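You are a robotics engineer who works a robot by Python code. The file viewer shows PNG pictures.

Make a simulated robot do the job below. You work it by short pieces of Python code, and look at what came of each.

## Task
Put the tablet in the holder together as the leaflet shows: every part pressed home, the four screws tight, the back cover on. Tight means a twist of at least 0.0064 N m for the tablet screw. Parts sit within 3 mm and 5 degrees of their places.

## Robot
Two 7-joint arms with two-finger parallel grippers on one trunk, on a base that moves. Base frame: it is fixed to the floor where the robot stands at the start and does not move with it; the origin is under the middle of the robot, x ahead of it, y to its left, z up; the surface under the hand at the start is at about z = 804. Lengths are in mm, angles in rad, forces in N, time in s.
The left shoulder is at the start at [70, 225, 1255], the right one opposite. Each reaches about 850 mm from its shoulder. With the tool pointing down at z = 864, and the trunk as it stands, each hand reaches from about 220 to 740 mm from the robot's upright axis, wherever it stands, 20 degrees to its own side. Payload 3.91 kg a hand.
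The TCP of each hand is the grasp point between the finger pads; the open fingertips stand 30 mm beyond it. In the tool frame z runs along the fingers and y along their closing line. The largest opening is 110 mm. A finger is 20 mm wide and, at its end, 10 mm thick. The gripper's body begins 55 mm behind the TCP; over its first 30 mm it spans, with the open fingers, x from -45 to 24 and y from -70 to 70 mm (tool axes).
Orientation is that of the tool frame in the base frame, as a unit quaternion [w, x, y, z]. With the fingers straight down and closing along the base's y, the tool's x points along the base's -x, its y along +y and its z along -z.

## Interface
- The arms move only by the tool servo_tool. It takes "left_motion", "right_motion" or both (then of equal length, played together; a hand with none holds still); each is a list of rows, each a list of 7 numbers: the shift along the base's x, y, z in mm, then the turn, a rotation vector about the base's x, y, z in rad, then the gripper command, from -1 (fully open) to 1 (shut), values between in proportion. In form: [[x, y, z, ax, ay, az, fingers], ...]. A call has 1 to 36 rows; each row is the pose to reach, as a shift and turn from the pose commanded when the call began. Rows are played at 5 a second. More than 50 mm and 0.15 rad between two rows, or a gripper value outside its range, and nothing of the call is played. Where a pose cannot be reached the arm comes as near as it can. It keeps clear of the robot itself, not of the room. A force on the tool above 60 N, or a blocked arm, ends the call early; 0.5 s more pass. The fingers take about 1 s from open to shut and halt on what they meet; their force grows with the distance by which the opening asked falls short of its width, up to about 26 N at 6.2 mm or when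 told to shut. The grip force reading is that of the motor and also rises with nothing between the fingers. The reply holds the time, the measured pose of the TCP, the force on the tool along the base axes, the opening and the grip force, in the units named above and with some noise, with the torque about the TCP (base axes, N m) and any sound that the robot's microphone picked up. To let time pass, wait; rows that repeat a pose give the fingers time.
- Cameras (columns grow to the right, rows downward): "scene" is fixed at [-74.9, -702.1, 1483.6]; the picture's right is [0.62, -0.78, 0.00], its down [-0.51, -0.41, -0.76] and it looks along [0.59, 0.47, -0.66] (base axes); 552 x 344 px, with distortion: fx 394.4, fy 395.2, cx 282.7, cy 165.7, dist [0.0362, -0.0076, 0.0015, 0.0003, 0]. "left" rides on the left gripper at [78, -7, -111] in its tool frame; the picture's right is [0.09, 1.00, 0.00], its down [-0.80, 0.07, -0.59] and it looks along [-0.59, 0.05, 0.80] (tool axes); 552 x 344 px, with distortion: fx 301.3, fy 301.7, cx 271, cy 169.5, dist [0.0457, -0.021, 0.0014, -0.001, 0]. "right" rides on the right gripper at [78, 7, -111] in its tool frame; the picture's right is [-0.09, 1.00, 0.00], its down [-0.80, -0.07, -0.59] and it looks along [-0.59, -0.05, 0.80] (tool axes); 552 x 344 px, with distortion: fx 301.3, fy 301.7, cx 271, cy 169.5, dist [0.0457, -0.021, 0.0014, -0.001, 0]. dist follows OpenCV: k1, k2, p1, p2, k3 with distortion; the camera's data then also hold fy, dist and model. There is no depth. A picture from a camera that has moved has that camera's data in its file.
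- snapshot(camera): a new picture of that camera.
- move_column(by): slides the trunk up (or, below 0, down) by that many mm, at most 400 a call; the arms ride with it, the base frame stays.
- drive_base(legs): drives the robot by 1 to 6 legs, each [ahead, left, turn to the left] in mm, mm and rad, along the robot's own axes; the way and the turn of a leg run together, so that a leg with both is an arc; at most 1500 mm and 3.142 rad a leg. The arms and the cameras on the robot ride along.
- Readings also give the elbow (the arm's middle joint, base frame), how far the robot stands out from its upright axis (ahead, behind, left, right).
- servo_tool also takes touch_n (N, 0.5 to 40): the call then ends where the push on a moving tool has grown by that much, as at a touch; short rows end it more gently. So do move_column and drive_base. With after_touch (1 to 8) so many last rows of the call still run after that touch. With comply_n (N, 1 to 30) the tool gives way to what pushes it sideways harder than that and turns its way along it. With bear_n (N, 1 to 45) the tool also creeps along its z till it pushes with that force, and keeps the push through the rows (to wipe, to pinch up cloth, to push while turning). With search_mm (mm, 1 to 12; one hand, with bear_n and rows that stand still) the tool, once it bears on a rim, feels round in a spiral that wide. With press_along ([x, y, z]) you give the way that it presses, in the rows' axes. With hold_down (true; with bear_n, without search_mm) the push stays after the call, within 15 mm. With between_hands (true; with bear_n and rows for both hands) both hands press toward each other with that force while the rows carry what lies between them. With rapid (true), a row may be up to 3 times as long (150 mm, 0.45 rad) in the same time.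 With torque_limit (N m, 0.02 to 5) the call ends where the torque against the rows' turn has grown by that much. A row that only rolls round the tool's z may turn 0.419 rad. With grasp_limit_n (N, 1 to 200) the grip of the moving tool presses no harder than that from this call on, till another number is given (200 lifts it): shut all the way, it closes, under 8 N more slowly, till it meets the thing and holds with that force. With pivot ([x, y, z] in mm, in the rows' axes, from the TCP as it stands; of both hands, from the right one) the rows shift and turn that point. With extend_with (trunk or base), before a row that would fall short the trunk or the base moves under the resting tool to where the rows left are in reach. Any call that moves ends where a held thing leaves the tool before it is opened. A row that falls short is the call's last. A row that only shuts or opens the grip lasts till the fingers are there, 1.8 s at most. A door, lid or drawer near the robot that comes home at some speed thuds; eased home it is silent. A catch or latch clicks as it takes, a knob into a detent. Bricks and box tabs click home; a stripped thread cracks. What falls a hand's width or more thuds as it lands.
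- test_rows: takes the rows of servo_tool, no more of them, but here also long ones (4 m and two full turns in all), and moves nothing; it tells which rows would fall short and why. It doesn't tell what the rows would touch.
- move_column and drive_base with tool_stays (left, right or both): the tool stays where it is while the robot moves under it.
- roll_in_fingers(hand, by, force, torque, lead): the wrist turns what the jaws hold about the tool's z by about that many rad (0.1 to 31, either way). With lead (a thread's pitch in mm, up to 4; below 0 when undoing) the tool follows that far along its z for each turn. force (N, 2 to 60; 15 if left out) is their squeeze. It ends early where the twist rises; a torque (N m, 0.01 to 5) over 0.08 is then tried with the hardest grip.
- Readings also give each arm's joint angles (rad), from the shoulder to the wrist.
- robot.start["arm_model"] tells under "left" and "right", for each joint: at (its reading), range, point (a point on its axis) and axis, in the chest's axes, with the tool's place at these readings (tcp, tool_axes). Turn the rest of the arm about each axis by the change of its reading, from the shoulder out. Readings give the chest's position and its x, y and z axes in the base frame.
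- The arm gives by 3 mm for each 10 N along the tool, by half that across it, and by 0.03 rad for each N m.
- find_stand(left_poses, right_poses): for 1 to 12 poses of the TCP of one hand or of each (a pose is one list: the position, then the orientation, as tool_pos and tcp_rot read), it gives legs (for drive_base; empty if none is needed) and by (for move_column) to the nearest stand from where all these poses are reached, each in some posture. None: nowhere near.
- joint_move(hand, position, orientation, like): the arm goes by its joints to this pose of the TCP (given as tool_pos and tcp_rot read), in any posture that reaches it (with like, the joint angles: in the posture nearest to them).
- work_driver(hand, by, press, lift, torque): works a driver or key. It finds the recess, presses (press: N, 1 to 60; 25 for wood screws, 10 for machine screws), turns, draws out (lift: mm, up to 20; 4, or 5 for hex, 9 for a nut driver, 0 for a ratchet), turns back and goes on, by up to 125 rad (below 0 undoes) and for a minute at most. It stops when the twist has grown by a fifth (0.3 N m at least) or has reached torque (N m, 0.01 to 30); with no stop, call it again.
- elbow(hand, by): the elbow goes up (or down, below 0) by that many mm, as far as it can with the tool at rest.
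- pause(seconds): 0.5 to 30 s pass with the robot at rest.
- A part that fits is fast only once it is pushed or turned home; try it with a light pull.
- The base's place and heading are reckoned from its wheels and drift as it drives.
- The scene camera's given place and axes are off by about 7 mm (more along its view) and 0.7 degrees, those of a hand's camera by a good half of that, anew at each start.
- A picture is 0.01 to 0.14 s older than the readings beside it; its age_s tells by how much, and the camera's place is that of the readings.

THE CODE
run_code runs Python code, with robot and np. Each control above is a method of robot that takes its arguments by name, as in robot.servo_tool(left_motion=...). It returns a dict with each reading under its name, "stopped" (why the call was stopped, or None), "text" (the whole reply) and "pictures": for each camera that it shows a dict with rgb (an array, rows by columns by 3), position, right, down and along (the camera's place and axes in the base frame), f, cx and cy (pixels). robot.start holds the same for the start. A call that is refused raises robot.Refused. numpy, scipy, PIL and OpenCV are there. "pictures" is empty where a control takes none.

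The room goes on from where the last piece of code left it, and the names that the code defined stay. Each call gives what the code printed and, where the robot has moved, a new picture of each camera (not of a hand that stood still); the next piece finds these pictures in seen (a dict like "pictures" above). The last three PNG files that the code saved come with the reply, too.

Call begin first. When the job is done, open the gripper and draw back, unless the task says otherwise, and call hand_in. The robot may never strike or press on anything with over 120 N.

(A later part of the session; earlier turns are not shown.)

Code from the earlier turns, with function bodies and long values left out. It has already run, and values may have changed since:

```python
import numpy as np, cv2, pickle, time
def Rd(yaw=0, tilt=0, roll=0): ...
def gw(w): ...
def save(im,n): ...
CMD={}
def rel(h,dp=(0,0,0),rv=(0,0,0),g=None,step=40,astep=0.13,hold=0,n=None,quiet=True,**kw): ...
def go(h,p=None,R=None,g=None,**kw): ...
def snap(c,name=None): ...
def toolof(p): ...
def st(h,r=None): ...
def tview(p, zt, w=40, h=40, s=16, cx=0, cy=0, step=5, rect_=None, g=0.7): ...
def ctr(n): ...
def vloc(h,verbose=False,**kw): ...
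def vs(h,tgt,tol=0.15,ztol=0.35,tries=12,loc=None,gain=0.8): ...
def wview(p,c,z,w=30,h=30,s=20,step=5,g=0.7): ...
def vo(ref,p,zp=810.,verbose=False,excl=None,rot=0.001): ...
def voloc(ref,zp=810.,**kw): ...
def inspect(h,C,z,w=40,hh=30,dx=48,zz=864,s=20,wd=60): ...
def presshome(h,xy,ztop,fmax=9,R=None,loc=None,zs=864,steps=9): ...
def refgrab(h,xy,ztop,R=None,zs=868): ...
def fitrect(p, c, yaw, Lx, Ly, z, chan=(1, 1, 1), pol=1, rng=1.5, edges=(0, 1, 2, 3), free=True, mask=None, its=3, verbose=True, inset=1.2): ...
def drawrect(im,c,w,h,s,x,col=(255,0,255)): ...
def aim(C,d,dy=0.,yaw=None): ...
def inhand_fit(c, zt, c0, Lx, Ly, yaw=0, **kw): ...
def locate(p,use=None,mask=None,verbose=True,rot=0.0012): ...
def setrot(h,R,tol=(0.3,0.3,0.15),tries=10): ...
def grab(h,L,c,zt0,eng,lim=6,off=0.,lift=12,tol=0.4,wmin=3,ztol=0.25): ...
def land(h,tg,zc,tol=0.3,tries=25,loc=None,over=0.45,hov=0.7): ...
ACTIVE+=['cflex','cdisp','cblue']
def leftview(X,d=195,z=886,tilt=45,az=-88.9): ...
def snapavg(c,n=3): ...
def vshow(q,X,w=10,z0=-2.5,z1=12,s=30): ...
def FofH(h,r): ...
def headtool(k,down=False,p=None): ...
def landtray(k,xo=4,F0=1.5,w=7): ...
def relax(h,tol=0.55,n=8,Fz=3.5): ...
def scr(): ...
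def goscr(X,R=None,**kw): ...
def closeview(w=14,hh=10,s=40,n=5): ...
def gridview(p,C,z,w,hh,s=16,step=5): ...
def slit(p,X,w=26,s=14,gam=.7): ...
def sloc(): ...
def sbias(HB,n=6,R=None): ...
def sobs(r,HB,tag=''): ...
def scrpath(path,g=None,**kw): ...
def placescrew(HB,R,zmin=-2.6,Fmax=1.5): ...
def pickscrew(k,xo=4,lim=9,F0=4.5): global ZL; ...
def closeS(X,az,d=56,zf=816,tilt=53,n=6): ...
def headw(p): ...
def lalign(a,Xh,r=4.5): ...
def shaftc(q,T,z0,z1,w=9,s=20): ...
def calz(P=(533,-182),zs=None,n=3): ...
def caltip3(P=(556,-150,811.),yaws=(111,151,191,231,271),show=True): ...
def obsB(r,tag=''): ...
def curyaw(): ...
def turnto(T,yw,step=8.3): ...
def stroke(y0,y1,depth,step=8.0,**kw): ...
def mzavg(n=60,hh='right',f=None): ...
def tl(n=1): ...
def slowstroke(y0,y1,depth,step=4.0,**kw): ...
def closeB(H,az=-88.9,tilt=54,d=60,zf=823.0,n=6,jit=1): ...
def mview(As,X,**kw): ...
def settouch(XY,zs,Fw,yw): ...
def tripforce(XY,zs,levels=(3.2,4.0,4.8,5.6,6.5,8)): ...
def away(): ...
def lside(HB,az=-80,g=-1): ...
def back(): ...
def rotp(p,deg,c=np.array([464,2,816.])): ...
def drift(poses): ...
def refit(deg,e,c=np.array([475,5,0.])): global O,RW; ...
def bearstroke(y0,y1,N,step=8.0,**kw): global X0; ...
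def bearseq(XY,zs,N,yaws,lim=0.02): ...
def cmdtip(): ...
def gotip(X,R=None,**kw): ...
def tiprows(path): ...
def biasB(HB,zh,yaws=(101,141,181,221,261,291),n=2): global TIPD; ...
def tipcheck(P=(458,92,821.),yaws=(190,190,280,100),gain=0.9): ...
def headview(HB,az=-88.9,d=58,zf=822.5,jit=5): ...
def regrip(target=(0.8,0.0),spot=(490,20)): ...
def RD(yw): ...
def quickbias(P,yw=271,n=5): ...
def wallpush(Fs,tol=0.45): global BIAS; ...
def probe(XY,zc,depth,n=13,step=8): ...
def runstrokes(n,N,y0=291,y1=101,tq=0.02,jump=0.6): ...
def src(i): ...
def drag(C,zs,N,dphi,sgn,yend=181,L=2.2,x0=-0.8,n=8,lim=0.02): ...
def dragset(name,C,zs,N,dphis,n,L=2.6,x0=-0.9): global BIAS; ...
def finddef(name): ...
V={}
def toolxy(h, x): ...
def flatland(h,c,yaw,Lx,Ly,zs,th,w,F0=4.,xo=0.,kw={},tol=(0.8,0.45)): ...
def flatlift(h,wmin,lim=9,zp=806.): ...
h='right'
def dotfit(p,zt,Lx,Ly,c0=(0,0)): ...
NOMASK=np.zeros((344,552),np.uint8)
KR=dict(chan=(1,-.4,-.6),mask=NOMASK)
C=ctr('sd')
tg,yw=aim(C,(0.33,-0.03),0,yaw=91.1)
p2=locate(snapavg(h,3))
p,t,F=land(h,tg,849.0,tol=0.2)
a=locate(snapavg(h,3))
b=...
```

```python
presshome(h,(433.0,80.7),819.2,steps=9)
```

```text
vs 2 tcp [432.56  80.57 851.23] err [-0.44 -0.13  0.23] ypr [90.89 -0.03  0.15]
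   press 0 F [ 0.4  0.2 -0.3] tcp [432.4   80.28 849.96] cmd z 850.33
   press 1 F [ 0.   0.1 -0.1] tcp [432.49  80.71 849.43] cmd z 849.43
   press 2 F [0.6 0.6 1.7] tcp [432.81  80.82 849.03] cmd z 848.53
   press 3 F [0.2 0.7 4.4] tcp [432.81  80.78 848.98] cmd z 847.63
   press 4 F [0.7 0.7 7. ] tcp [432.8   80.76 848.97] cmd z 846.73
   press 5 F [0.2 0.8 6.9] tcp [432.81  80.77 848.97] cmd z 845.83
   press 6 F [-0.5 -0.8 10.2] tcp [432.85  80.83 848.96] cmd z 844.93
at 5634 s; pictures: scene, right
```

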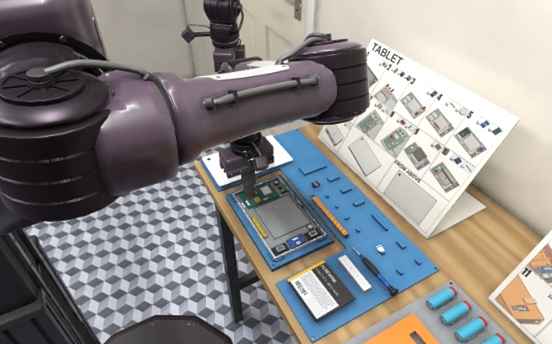

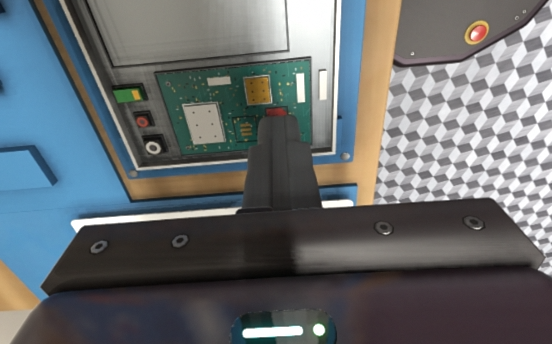

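```python
def lowpt(R,yw=10): 
    return min((R@np.array([x,y,30.]) for x in (-10,10) for y in (-yw,yw)),key=lambda v:v[2])
def cornerpress(h,xy,ztop,R,fmax=8,steps=9,up_=10):
    o=lowpt(R); P=np.r_[xy,ztop]-o
    go(h,P+[0,0,up_],R,g=1,step=15,hold=2,grasp_limit_n=15); vs(h,P+[0,0,1.3],0.5,0.5)
    for i in range(steps):
        r=rel(h,(0,0,-0.8),hold=2); F=FofH(h,r); p,t=vloc(h); print('   press',i,'F',F.round(1),'corner',t+toolof(p)[1]@(R.T@o))
        if F[2]>fmax: break
    d=t[2]-CMD[h][0][2]; rel(h,(0,0,d+10),step=4); return p
Rc1=Rd(91.1,10,10); print(lowpt(Rc1))
o=lowpt(Rc1)-Rc1[:,2]*30; o=o[:2]/np.linalg.norm(o[:2]); print(o)
rel(h,(0,0,5)); p=cornerpress(h,C[:2]+1.5*o,819.0,Rc1)
save(wview(p,C,819,40,36,16),'a.png')
```

```text
[  4.72  -4.33 -32.54]
[ 0.73 -0.68]
  vs 4 tcp [429.77  83.04 853.02] err [-0.37 -0.44  0.17] ypr [90.85 10.2   9.99]
   press 0 F [ 0.  -0.4 -0.1] corner [434.6   79.27 819.26]
   press 1 F [-0.3 -0.1 -0.1] corner [434.59  78.49 818.7 ]
   >> heard: snap
   press 2 F [ 0.8 -0.   1.5] corner [434.65  78.87 818.45]
   press 3 F [-0.1 -0.5  3.5] corner [434.74  78.87 818.08]
   press 4 F [ 0.4 -1.4  4.3] corner [434.73  78.89 817.97]
   press 5 F [-0.2 -1.5  6.9] corner [434.73  78.91 817.77]
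   press 6 F [-0.  -2.4  9.7] corner [434.7   78.92 817.61]
at 5644 s; pictures: scene, right, a.png
```

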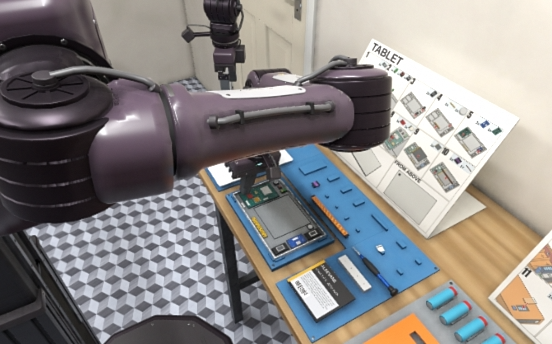

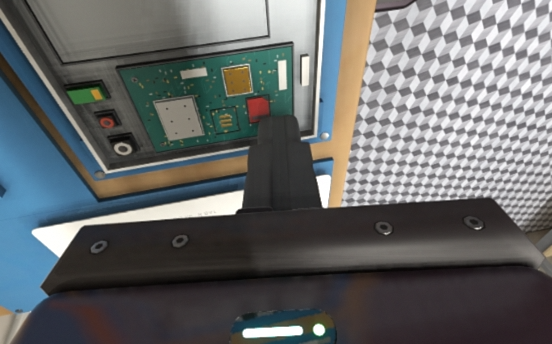

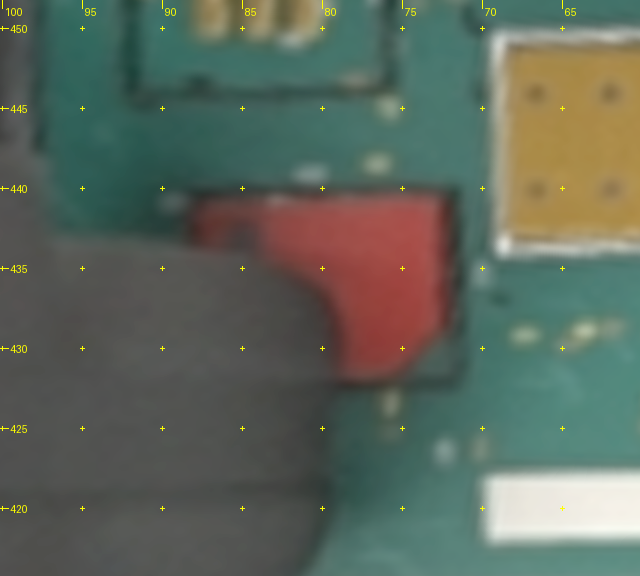

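```python
KW=dict(chan=(1,0,0),mask=NOMASK)
xs=fitrect(V['sim'],(614.2,-181),-9,12.3,15,811.6,**KW)
go(h,(470,40,900),Rd(91.1)); go(h,(635,-160,880),Rd(90+xs[2]),step=30); setrot(h,Rd(90+xs[2]))
ref,zt0=refgrab(h,(636,-162),805.)
rel(h,(0,0,16),step=4); go(h,(xs[0],xs[1],zt0+6.8+6),g=gw(19),hold=4,step=10)
L=voloc(ref,807.); p,t=L(h,True); CMD[h][0]=t.copy()
ZS=zt0-30+6.8
x=fitrect(p,xs[:2],xs[2],12.3,15,ZS-0.2,rng=2.5,**KW)
save(drawrect(wview(p,x[:2],ZS,36,36,18),x[:2],36,36,18,x),'a.png')
```

```text
rect [ 614.22 -181.02   -9.68   12.15   15.07] n [10 10  7  8] med 0.027
  rot err [ 0.01  0.26 -0.29] tries 9
  settle 5 F [ 0.5 -0.9  2.3] read [ 635.68 -161.88  834.5 ]
ref [ 636.38 -161.65  833.14] cmd [ 636.  -162.   833.9]
  vo n 15 med px 0.39 e [-0.94 -2.78 -0.05] [0.   0.02 0.02] tcp [ 612.85 -181.38  846.42]
  rect [ 612.19 -181.01  -10.52   12.25   15.15] n [ 9 10  7  8] med 0.033
at 5664 s; pictures: scene, right, a.png
```

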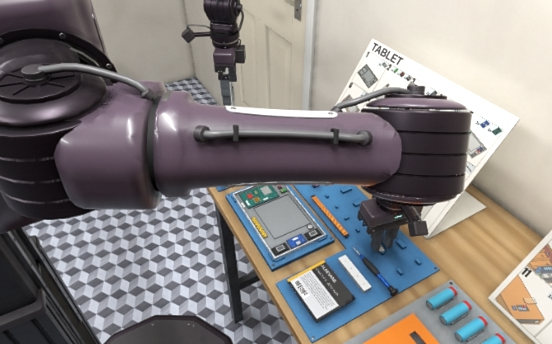

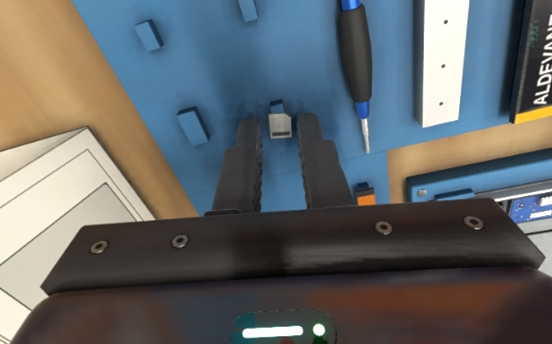

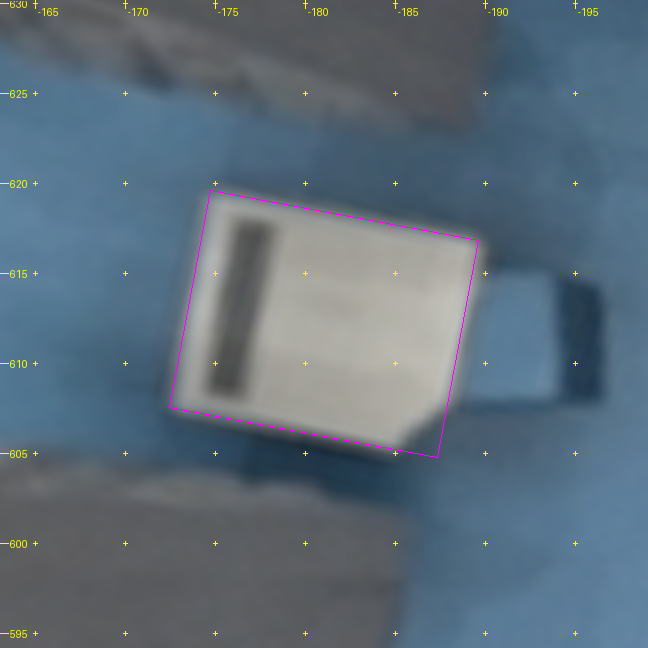

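```python
setrot(h,Rd(80.0),tol=(.3,.3,.3),tries=4)
p,t=L(h,True); ref2=p; L=voloc(ref2,809.5); CMD[h][0]=t.copy(); zc=zt0+6.8+(t[2]-846.42)*0+0.15
x=fitrect(p,x[:2],x[2],12.3,15,zc-30-0.2,rng=2,**KW)
p,c,eng,o=grab(h,L,x[:2],zc,1.6,lim=6,wmin=9,tol=0.35)
x1=inhand_fit(c,[30-eng+.5,30-eng,30-eng+.3,30-eng+.3],(o,0),15,12,**KW)
save(np.hstack([tview(q,30-eng,24,30,20,step=2) for q in (p,c)]),'a.png')
```

```text
rot err [ 0.17 -0.02 -0.11] tries 1
  vo n 15 med px 0.36 e [-0.55 -2.29  0.43] [0.   0.02 0.02] tcp [ 613.6  -181.27  846.79]
  rect [ 612.19 -181.    -10.05   12.31   15.2 ] n [ 9 10  7  8] med 0.029
  vs 4 tcp [ 611.97 -181.13  838.61] err [-0.22 -0.13  0.12] ypr [80.17 -0.06  0.  ]
right t 5668.3 p [ 612.2 -179.2  838.5] ypr [80.1 -0.2  0.1] F [-0.8  0.9  1.7] M [-0.01 -0.   -0.01] w 11.4 gf 4.8 q5,7 -0.995 1.052
  vo n 26 med px 0.11 e [-1.61 -1.13  1.02] [0.   0.03 0.02] tcp [ 612.36 -180.35  838.44]
engagement 1.6515637459189065 offset ahead -0.6666995773469245
  rect [-0.01 -0.11 -0.02 15.13 11.84] n [ 6  7 10  9] med 0.077
at 5669 s; pictures: scene, right, a.png
```

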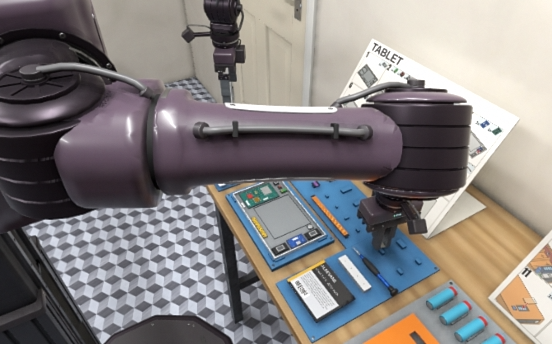

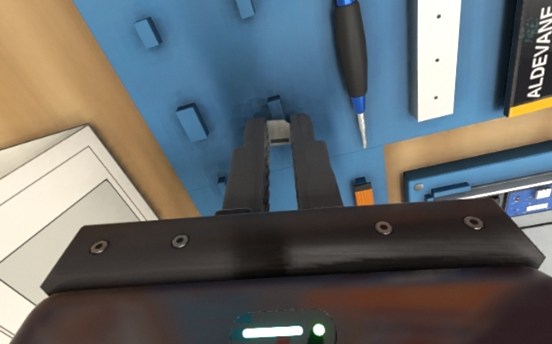

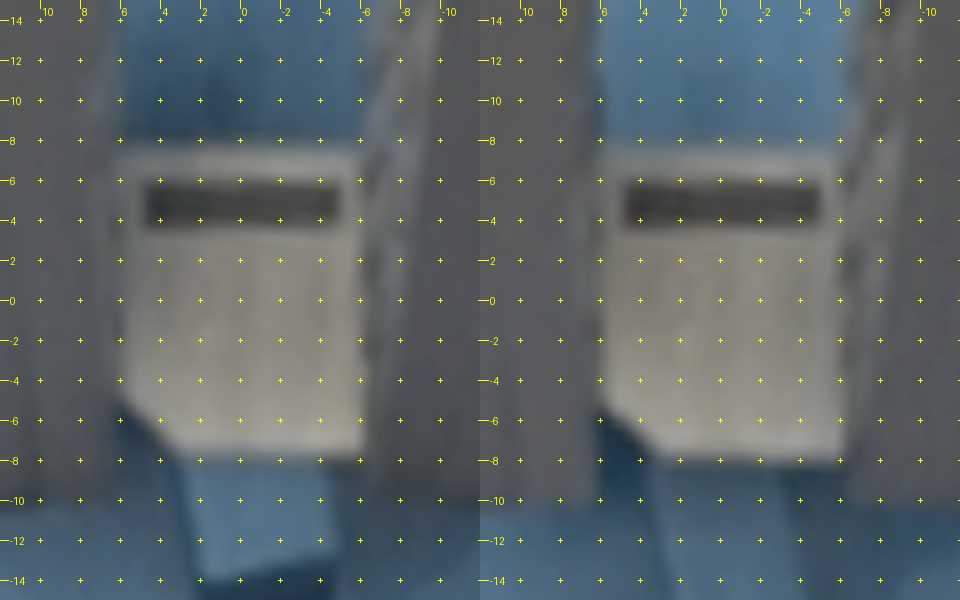

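```python
C=ctr('sim'); tg,yw=aim(C,(-0.1,-0.03),0,yaw=91.1); print(C,tg,yw)
go(h,(612,-181,872),step=10); go(h,(tg[0],tg[1],868),Rd(yw),step=20,astep=0.08); setrot(h,Rd(yw)); p2=vs(h,(tg[0],tg[1],853),0.5,0.6); st(h)
P,R=leftview(C,d=205,z=880,tilt=48,az=-88.9); print(P)
go('left',P+[0,60,40],R,g=-1); go('left',P,R,touch_n=4,hold=1,step=10)
p2=locate(snapavg(h,3)); t2=toolof(p2)[0]; x=inhand_fit(p2,[30-eng+.5,30-eng,30-eng+.3,30-eng+.3],(0,0),15,12,**KW)
a=locate(snapavg('left',4))
save(np.hstack([vshow(a,t2+[0,7.5,-30],w=30,z0=-6,z1=8,s=24)]),'a.png')
save(np.hstack([tview(p2,30-eng,30,30,18,step=2),wview(p2,C,818.8,30,30,18)]),'b.png')
```

```text
[452.57  84.51 818.36] [452.53  84.61] 91.1
  rot err [-0.03  0.18  0.1 ] tries 0
  vs 2 tcp [452.5   84.39 853.21] err [-0.03 -0.22  0.21] ypr [90.79  0.07 -0.12]
right t 5675.0 p [451.5  84.  853.1] ypr [90.9 -0.   0. ] F [-0.1 -0.  -0.7] M [-0.02  0.01  0.02] w 11.4 gf 4.6 q5,7 -1.162 1.515
[460.07 157.36 865.69]
  locate nx,ny 55 42 med 0.03 e [-0.12 -1.28  2.25] [ 0.01 -0.   -0.08] tcp [452.48  84.36 853.24] vs cmd [-0.02 -0.03  0.03]
  rect [-0.01 -0.16  0.12 15.22 11.84] n [ 6  7 10  9] med 0.062
  locate nx,ny 94 4 med 0.109 e [ 0.85  0.39 -0.05] [-0.05 -0.09  0.02] tcp [459.87 156.73 865.25] vs cmd [-0.2  -0.63 -0.45]
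at 5681 s; pictures: scene, right, left, a.png, b.png
```

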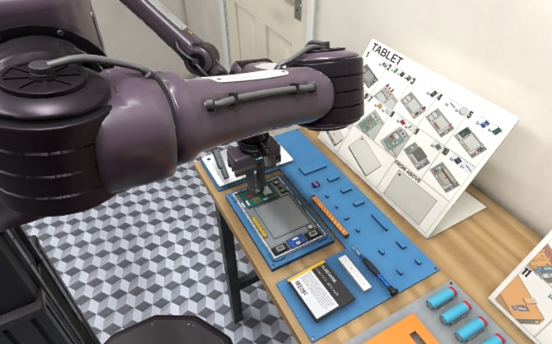

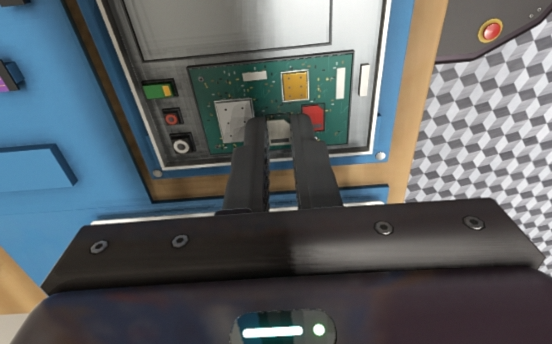

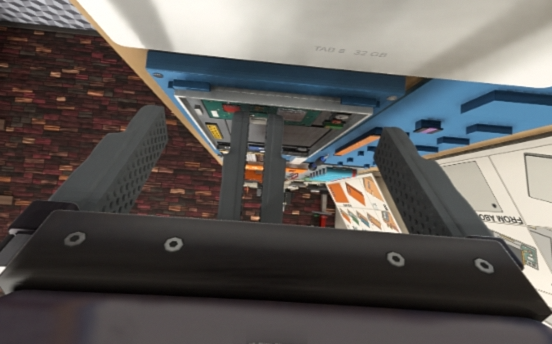

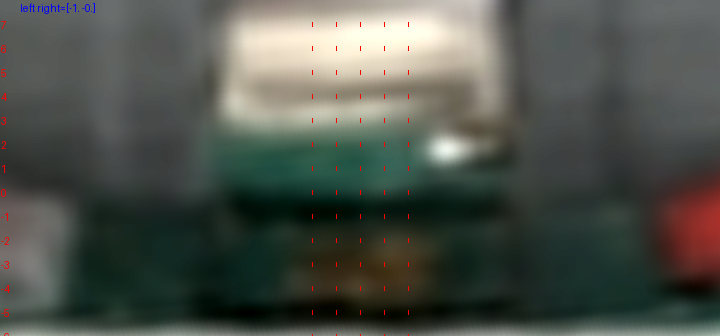

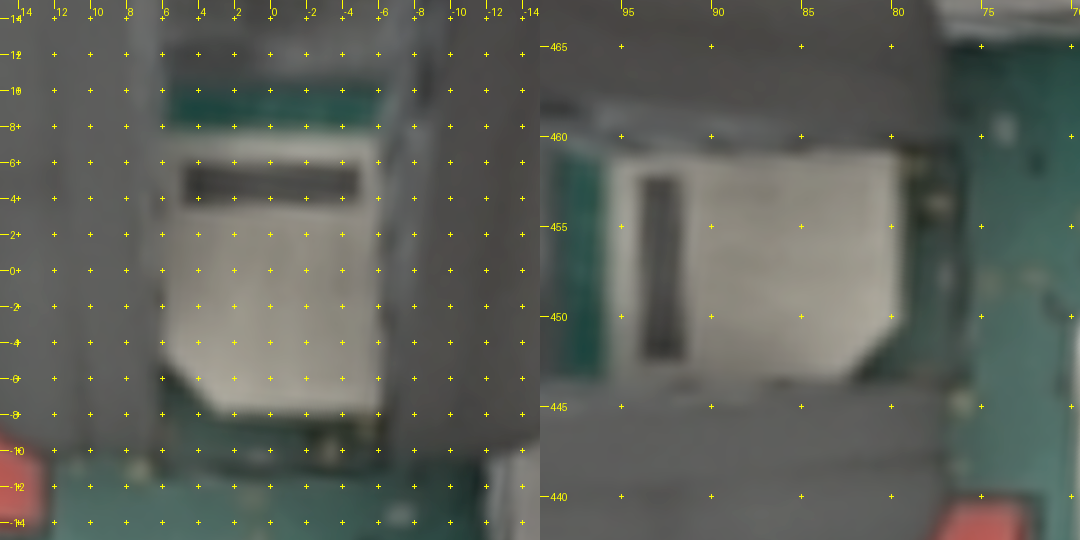

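```python
eng=3.05; x=inhand_fit(p2,[30-eng+.5,30-eng,30-eng+.3,30-eng+.3],(-.7,0),15,12,**KW)
tg,yw=aim(C,(-0.75,-0.05),0,yaw=91.1)
p,t,F=land(h,tg,849.65,tol=0.2)
a=locate(snapavg(h,3))
if np.abs(t[:2]-tg).max()<0.26:
    rel(h,g=gw(15),hold=4); b=locate(snapavg(h,3)); CMD[h][0]=toolof(b)[0].copy(); rel(h,(0,0,10),step=3)
    go('left',CMD['left'][0]+[0,80,60]); go('left',(500,330,980),Rd(-30))
    im=inspect(h,C,819,26,22,dx=35,s=18,wd=70)
    save(np.hstack([wview(a,C,822.6,26,22,18),wview(b,C,819,26,22,18),im]),'a.png')
```

```text
rect [-0.78 -0.13  0.08 15.06 11.73] n [ 6  7 10  9] med 0.062
  land 2 tcp [452.42  85.23 849.75] err [-0.08 -0.03] F [ 0.55 -1.06  1.73] ypr [90.74  0.01 -0.3 ]
  locate nx,ny 55 42 med 0.042 e [ 0.4  -0.19  0.51] [ 0.03  0.01 -0.12] tcp [452.46  85.27 849.72] vs cmd [0.03 0.04 0.42]
  locate nx,ny 55 42 med 0.032 e [ 0.01 -0.17  0.34] [ 0.04  0.03 -0.12] tcp [451.18  85.48 849.69] vs cmd [-1.25  0.25  0.39]
  locate nx,ny 22 27 med 0.029 e [-1.04 -0.5   0.1 ] [-0.    0.03 -0.07] tcp [452.57 119.64 862.65] vs cmd [ 0.68  0.13 -1.35]
at 5691 s; pictures: scene, right, left, a.png
```

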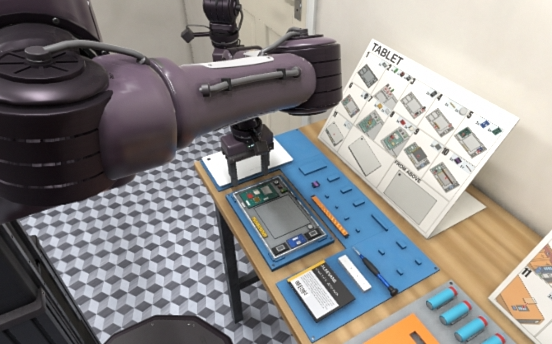

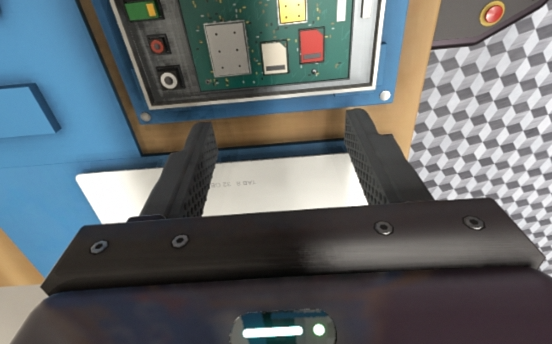

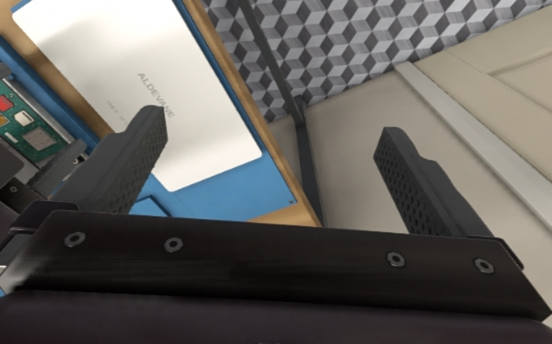

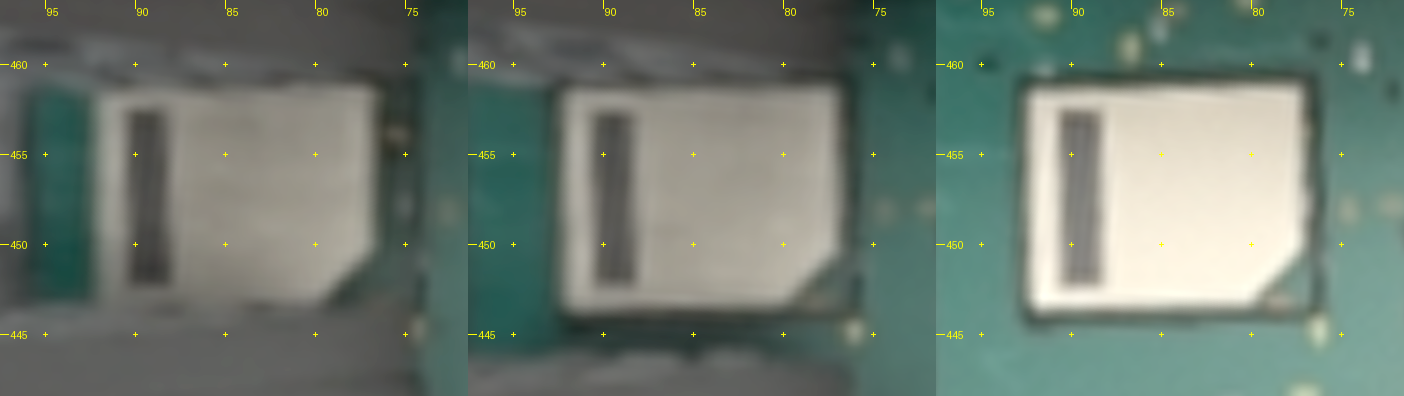

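```python
o=lowpt(Rc1)-Rc1[:,2]*30; o=o[:2]/np.linalg.norm(o[:2])
p=cornerpress(h,C[:2]+1.5*o,819.0,Rc1,fmax=6)
go(h,(480,40,880),Rd(91.1),g=-1,hold=2); p=locate(snapavg(h,3))
save(wview(p,(455,72),819,64,90,11),'a.png')
```

```text
vs 3 tcp [448.84  87.93 852.74] err [-0.1   0.11 -0.1 ] ypr [91.08  9.67 10.23]
   press 0 F [ 0.1 -0.4  0. ] corner [453.19  84.11 819.54]
   press 1 F [ 0.  -0.   0.6] corner [453.29  83.3  818.8 ]
   >> heard: snap
   press 2 F [-0.3 -0.5  0.6] corner [453.63  83.23 818.35]
   press 3 F [ 0.4 -1.4  2. ] corner [453.53  83.23 818.17]
   press 4 F [ 0.6 -1.9  3.8] corner [453.52  83.26 817.74]
   press 5 F [ 0.4 -1.7  4.8] corner [453.51  83.23 817.73]
   press 6 F [-0.  -2.7  6.9] corner [453.5   83.22 817.57]
  locate nx,ny 68 51 med 0.029 e [-0.83 -0.14 -0.26] [ 0.03  0.01 -0.09] tcp [479.85  41.02 880.22] vs cmd [-0.15  1.02  0.22]
at 5704 s; pictures: scene, right, a.png
```

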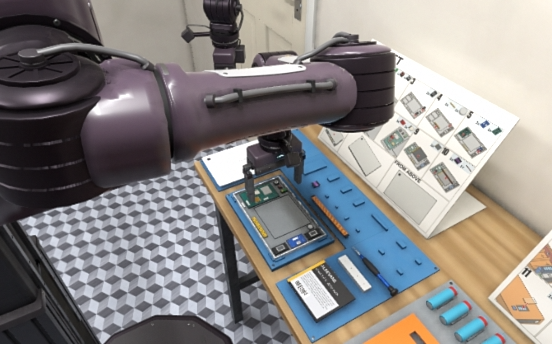

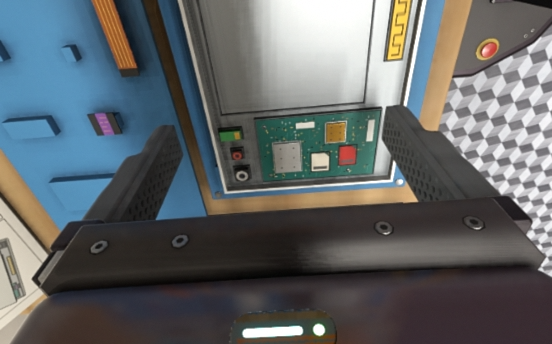

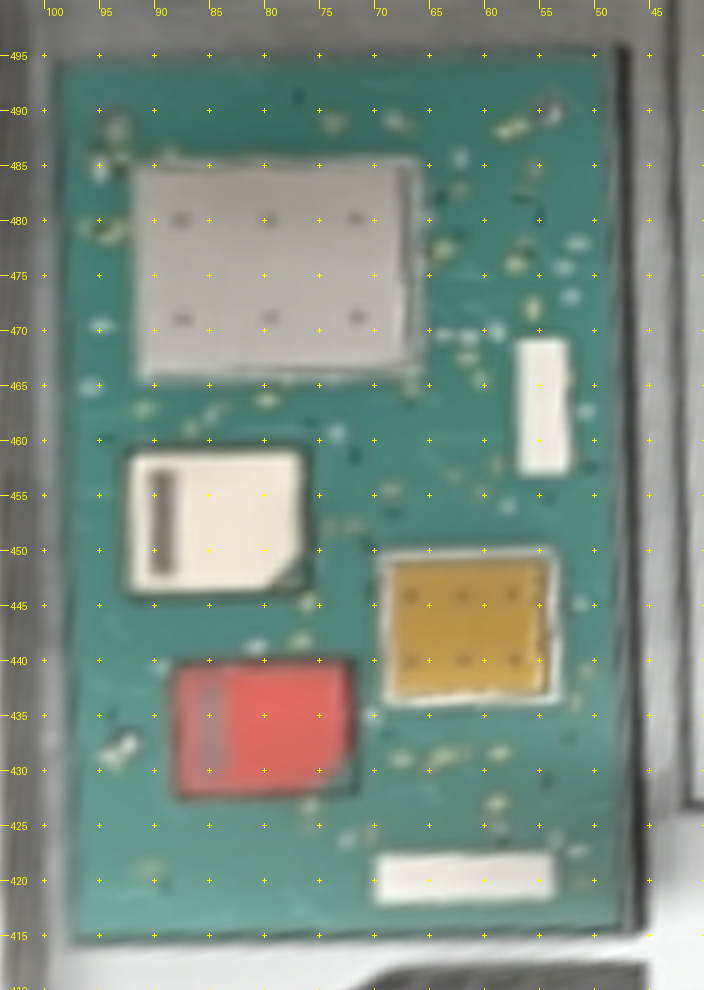

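```python
ACTIVE+=['sh1o','sh2o']
go(h,(470,-100,920),Rd(150)); go(h,(457,-205,885),Rd(181.1),hold=2); setrot(h,Rd(181.1),tries=5); p=snapavg(h,3)
save(wview(p,(457,-205),814.5,140,130,7,10),'a.png')
```

```text
rot err [ 0.2  -0.25  0.26] tries 4
at 5710 s; pictures: scene, right, a.png
```

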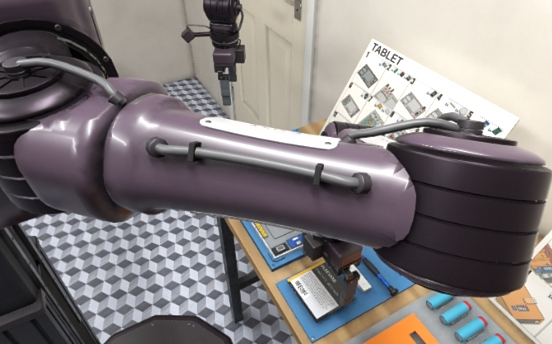

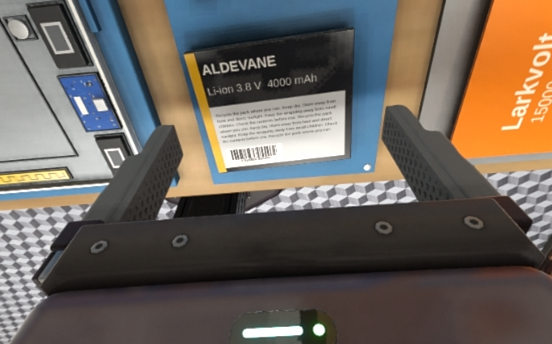

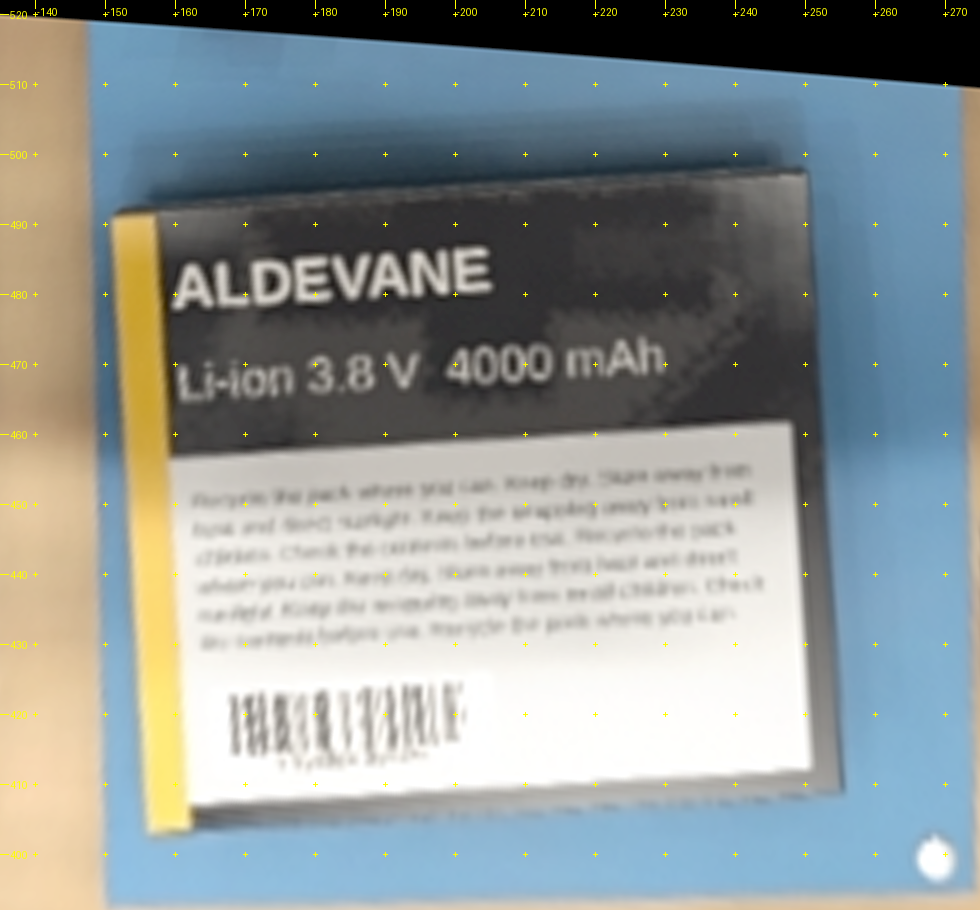

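```python
KB=dict(chan=(1,0,-1))
xb=fitrect(p,(450.2,-203.2),3.4,89,99.5,814.5,rng=2.5,**KB)
go(h,(xb[0],xb[1],872),Rd(180+xb[2]),g=1,grasp_limit_n=15,hold=4); setrot(h,Rd(180+xb[2]),tries=6)
ref,zt0=refgrab(h,xb[:2],814.8)
rel(h,(0,0,6),step=2); rel(h,g=-1,hold=6)
L=voloc(ref,zt0-30.3); p,t=L(h,True); CMD[h][0]=t.copy()
x=fitrect(p,xb[:2],xb[2],90,100,[zt0-30,zt0-32,zt0-30,zt0-30],rng=2.5,mask=NOMASK,**KB)
save(drawrect(wview(p,x[:2],zt0-30,130,110,8,10),x[:2],130,110,8,x),'a.png')
```

```text
rect [ 450.45 -203.31    3.28   89.73   99.76] n [25 25 25 25] med 0.042
  rot err [ 0.09 -0.09  0.04] tries 1
  settle 4 F [-0.  -0.4  2.2] read [ 450.54 -202.17  845.3 ]
ref [ 450.28 -202.51  844.36] cmd [ 450.45 -203.31  844.3 ]
  vo n 73 med px 0.08 e [-0.14 -0.33  0.45] [ 0.03  0.01 -0.07] tcp [ 450.41 -202.83  849.7 ]
  rect [ 449.68 -202.84    3.35   89.18   99.3 ] n [25 23 25 25] med 0.052
at 5724 s; pictures: scene, right, a.png
```

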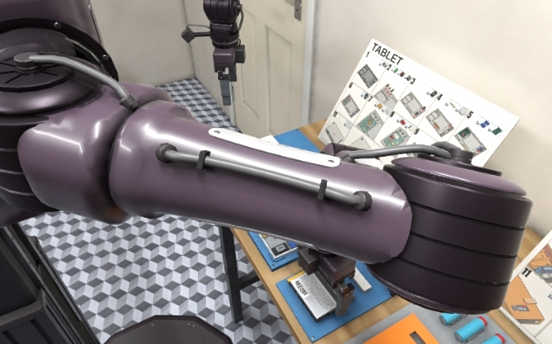

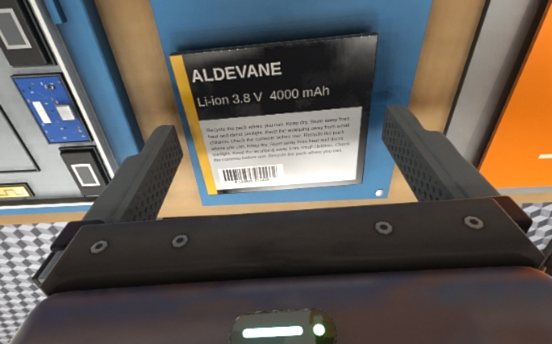

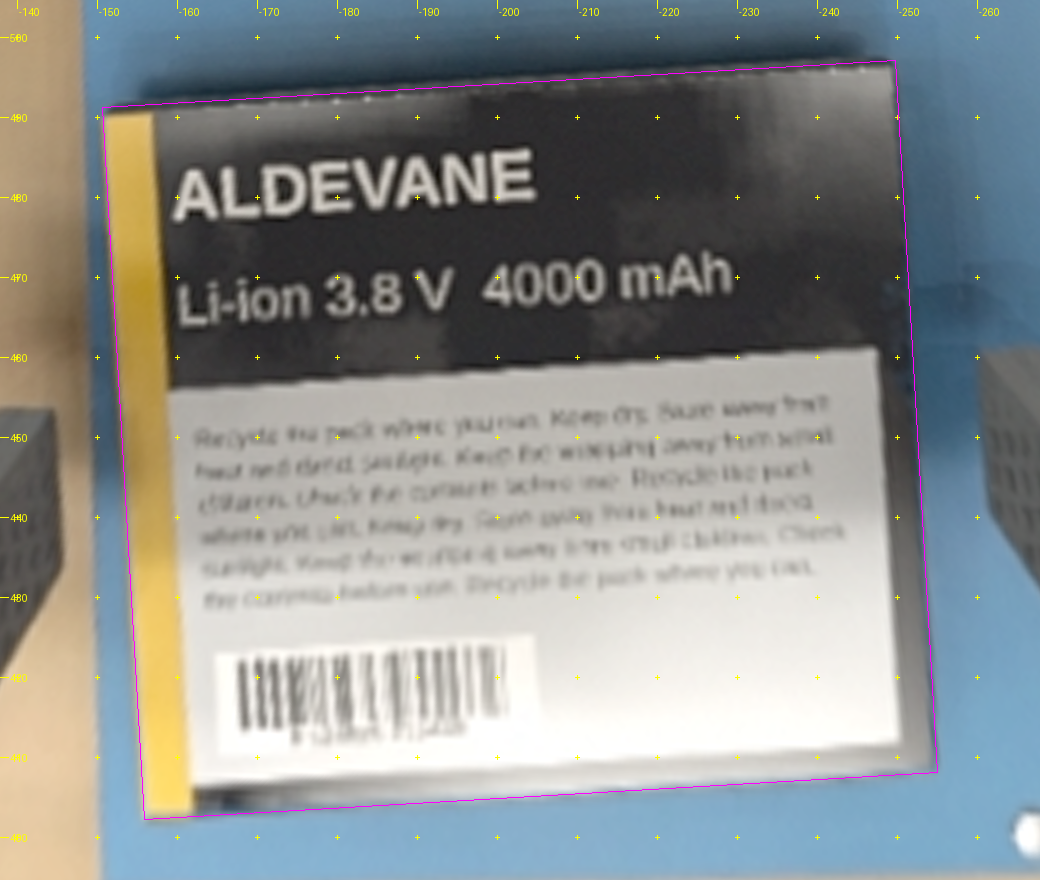

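```python
setrot(h,Rd(180+x[2]),tol=(.2,.2,.3),tries=8)
p,c,eng,o=grab(h,L,x[:2],zt0,2.2,lim=13,wmin=92,tol=0.5)
st(h); zz=[32-eng,30-eng,30-eng,30-eng]
x1=inhand_fit(p,zz,(o,0),89.3,99.3,mask=NOMASK,edges=(0,1),**KB); x1=inhand_fit(c,zz,(o,0),89.3,99.3,mask=NOMASK,edges=(0,1),**KB)
save(np.hstack([tview(q,30-eng,110,100,6,step=10) for q in (p,c)]),'a.png')
```

```text
rot err [0.14 0.17 0.  ] tries 0
  vs 2 tcp [ 449.9  -203.09  842.1 ] err [ 0.22 -0.25 -0.06] ypr [-176.73   -0.23    0.15]
right t 5726.5 p [ 448.6 -203.4  842.4] ypr [-176.6    0.1    0.2] F [ 0.2 -0.   0.4] M [ 0.02 -0.01 -0.01] w 99.6 gf 12.7 q5,7 -0.974 -0.574
  vo n 68 med px 0.07 e [1.36 0.17 0.22] [0.01 0.03 0.04] tcp [ 450.03 -202.97  842.23]
engagement 2.133831089265982 offset ahead 0.34850016192613575
right t 5727.4 p [ 449.1 -204.7  855. ] ypr [-176.7    0.1    0.2] F [ 0.2  1.  -0.2] M [-0.01 -0.04  0.01] w 99.6 gf 12.5 q5,7 -1.002 -0.559
  rect [ 0.41 -0.    0.3  88.91 99.3 ] n [23 25  0  0] med 0.166
  rect [ 0.06  0.    0.11 88.51 99.3 ] n [24 14  0  0] med 0.239
at 5727 s; pictures: scene, right, a.png
```

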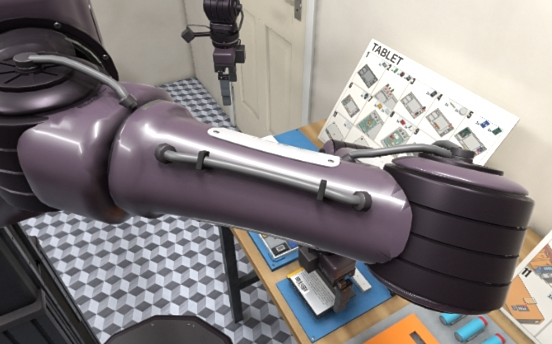

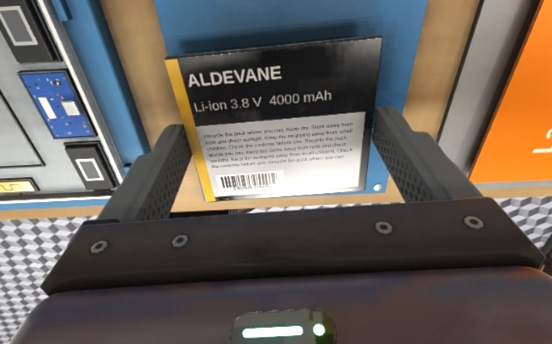

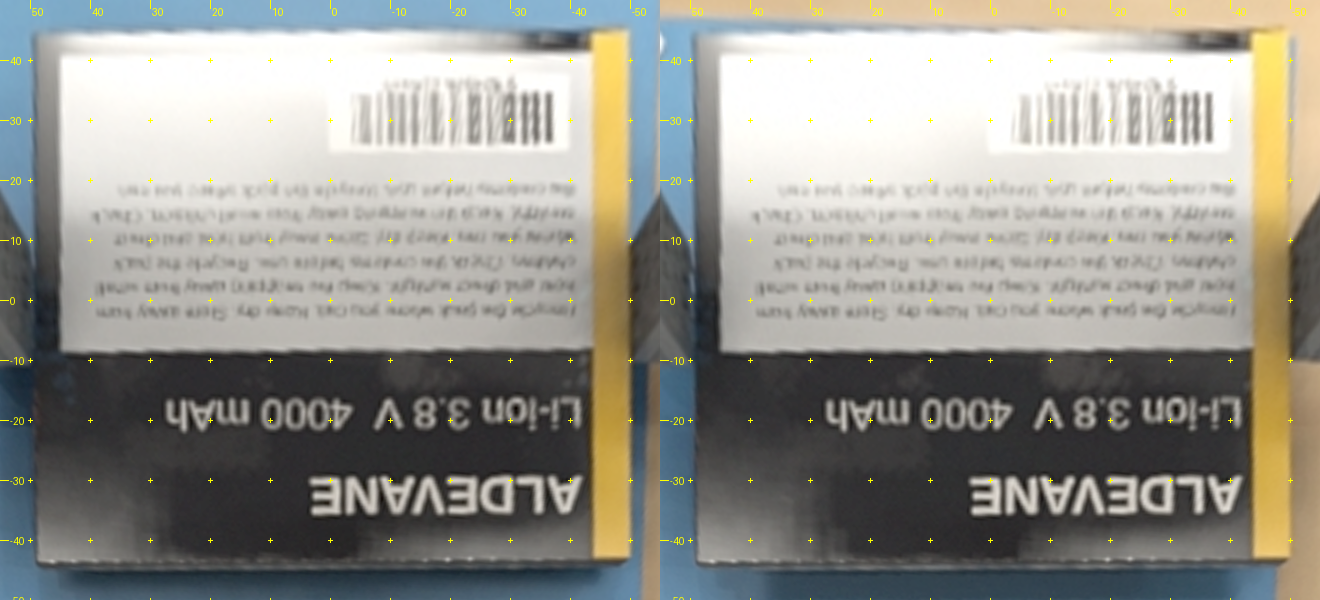

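```python
ACTIVE.remove('bat')
C=ctr('bat'); tg,yw=aim(C,(0.9,-0.05),0,yaw=181.1); print(C,tg,yw)
go(h,(450,-203,875),step=10); go(h,(tg[0],tg[1],872),Rd(yw),step=20,astep=0.08); setrot(h,Rd(yw),tol=(.25,.25,.1)); p2=vs(h,(tg[0],tg[1],853),0.5,0.6); st(h)
P,R=leftview(np.array([472,44,818.]),d=215,z=880,tilt=48,az=-88.9); print(P)
go('left',P+[0,80,50],R,g=-1); go('left',P,R,touch_n=4,hold=1,step=10)
p2=locate(snapavg(h,3)); a=locate(snapavg('left',4))
save(np.hstack([vshow(a,np.array([xx,44+(xx-472)*0.0192,816.1]),w=20,z0=-4,z1=14,s=24) for xx in (516.9,425.6)]),'a.png')
save(wview(p2,C,816.1,130,120,8,10),'b.png')
```

```text
[472.24  -6.73 815.79] [473.14  -6.76] 181.1
  rot err [ 0.14  0.1  -0.  ] tries 5
  vs 1 tcp [472.97  -7.26 852.64] err [-0.17 -0.49 -0.36] ypr [-178.88   -0.09    0.14]
right t 5734.6 p [472.2  -7.6 852.2] ypr [-178.8   -0.     0.2] F [ 1.1  0.7 -1.3] M [-0.04 -0.01 -0.01] w 99.6 gf 13.2 q5,7 -1.141 -0.199
[479.31 126.85 865.69]
  locate nx,ny 11 45 med 0.058 e [ 0.1  -0.6   0.25] [-0.    0.04 -0.02] tcp [473.12  -7.57 852.67] vs cmd [ 0.15 -0.32  0.04]
  locate nx,ny 80 5 med 0.096 e [ 1.06 -0.64  0.01] [-0.07 -0.12  0.03] tcp [478.97 127.77 864.71] vs cmd [-0.34  0.92 -0.98]
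at 5741 s; pictures: scene, right, left, a.png, b.png
```

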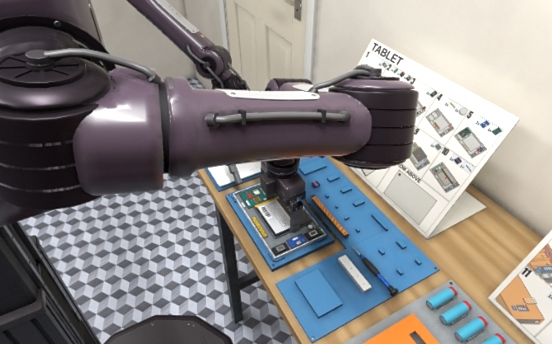

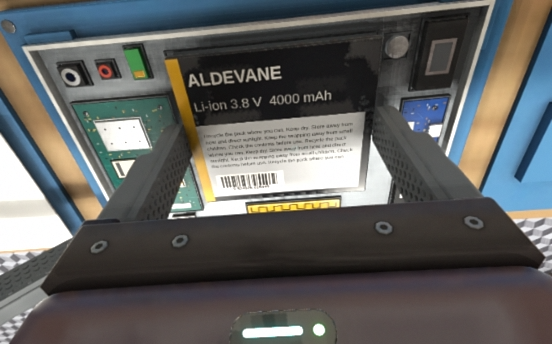

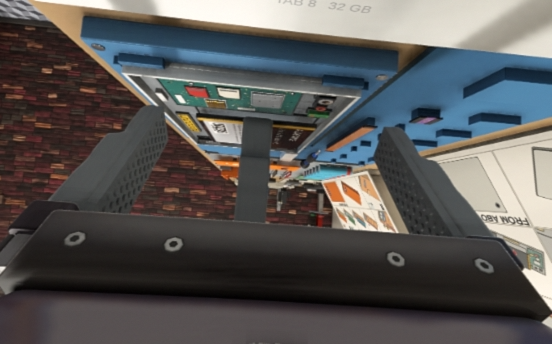

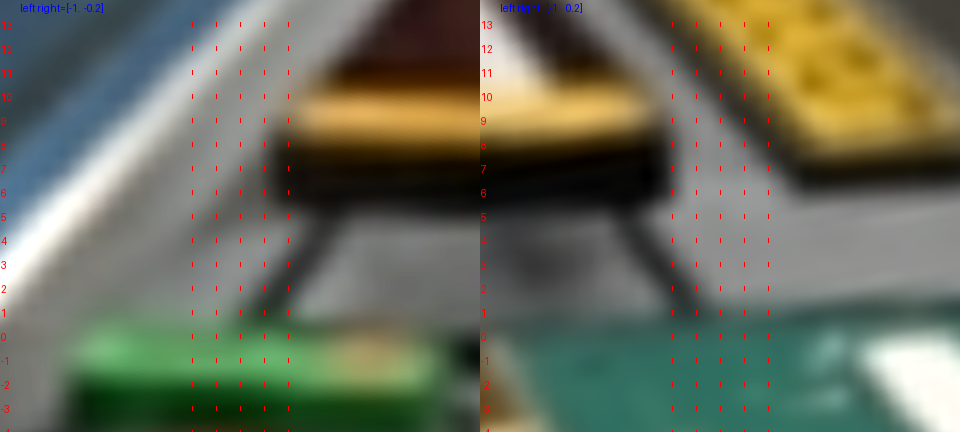

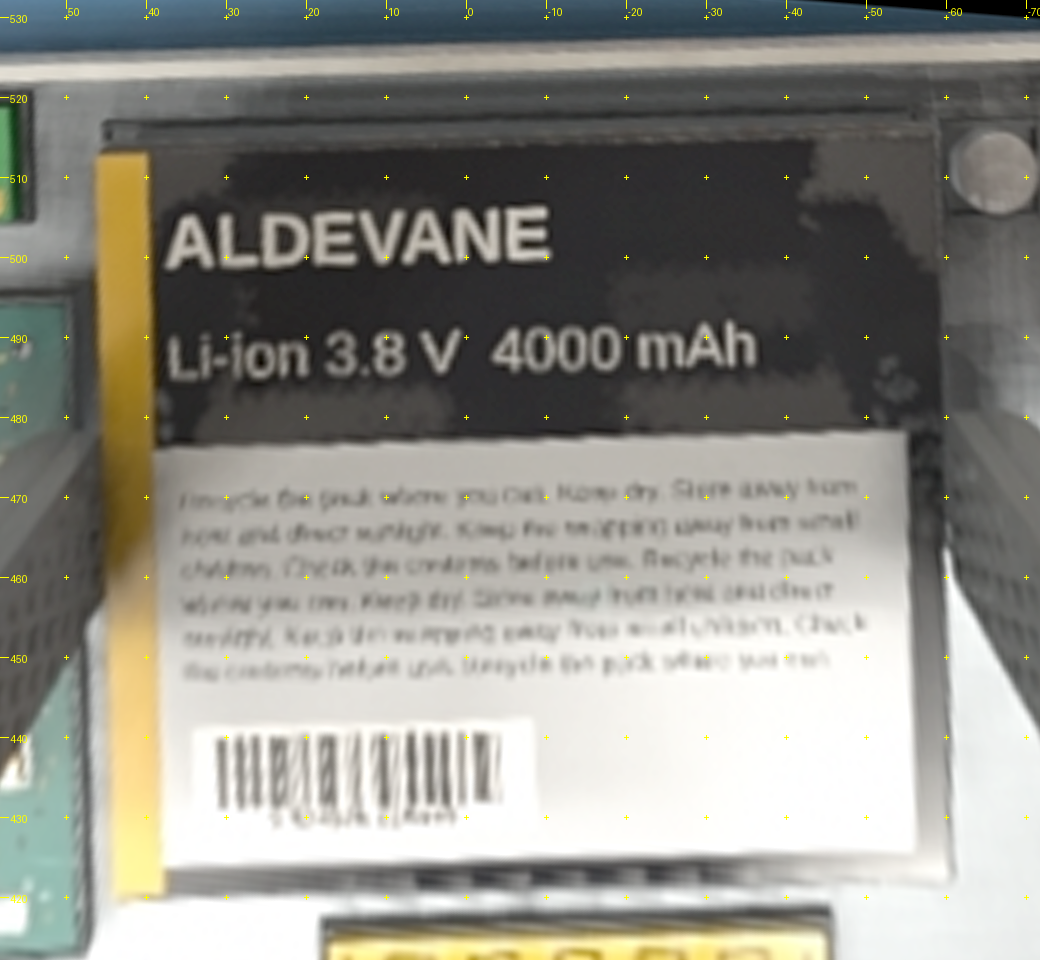

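```python
t2=toolof(p2)[0]
def excl(X): return (np.abs(X[:,0]-468)<55)&(np.abs(X[:,1]+7)<62)
Lb=voloc(p2,818.,excl=excl); q,t=Lb(h,True)
def both_loc(h,verbose=False):
    s=snap(h); q=vo(p2,s,818.,False,excl=excl); q2=locate(s,verbose=False); t=toolof(q)[0]; t1=toolof(q2)[0]
    return q,np.array([0.8*t[0]+0.2*t1[0],0.5*(t[1]+t1[1]),0.5*(t[2]+t1[2])])
tg=np.array([473.0,-6.76])
p,t,F=land(h,tg,848.9,tol=0.25,loc=both_loc)
a=locate(snapavg('left',4),verbose=False); b=locate(snapavg(h,3))
save(np.hstack([vshow(a,np.array([xx,44+(xx-472)*0.0192,816.1]),w=20,z0=-4,z1=10,s=24) for xx in (516.9,425.6)]),'a.png')
save(np.hstack([wview(b,(516,43),816.1,16,16,30),wview(b,(518,-56),816.1,16,16,30)]),'b.png')
```

```text
vo n 51 med px 0.01 e [ 0.1  -0.61  0.24] [-0.    0.04 -0.01] tcp [473.12  -7.58 852.67]
  locate nx,ny 7 43 med 0.059 e [-0.72 -0.78  1.51] [0.03 0.05 0.06] tcp [472.92  -7.02 849.82] vs cmd [ 0.04 -0.43  0.24]
  locate nx,ny 6 41 med 0.043 e [ 0.83 -0.5   0.41] [0.03 0.03 0.06] tcp [472.7   -6.66 848.97] vs cmd [-0.25 -0.23  0.74]
  locate nx,ny 6 43 med 0.042 e [ 0.82 -0.42  0.43] [0.02 0.03 0.06] tcp [473.22  -6.65 849.03] vs cmd [ 0.09 -0.18 -0.35]
  locate nx,ny 6 43 med 0.046 e [ 0.83 -0.41  0.44] [0.02 0.04 0.06] tcp [473.22  -6.65 849.04] vs cmd [ 0.09 -0.18 -0.34]
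  land 3 tcp [473.11  -6.68 849.04] err [0.11 0.08] F [ 0.09 -0.25 -0.56] ypr [-178.92   -0.09    0.12]
  locate nx,ny 84 3 med 0.095 e [-0.05 -1.36  0.93] [-0.07 -0.01  0.02] tcp [478.16 126.8  865.01] vs cmd [-1.15 -0.05 -0.68]
  locate nx,ny 10 42 med 0.06 e [ 0.47 -0.42  0.92] [0.03 0.04 0.03] tcp [473.16  -6.69 849.1 ] vs cmd [ 0.05 -0.02  0.52]
at 5744 s; pictures: scene, right, a.png, b.png
```

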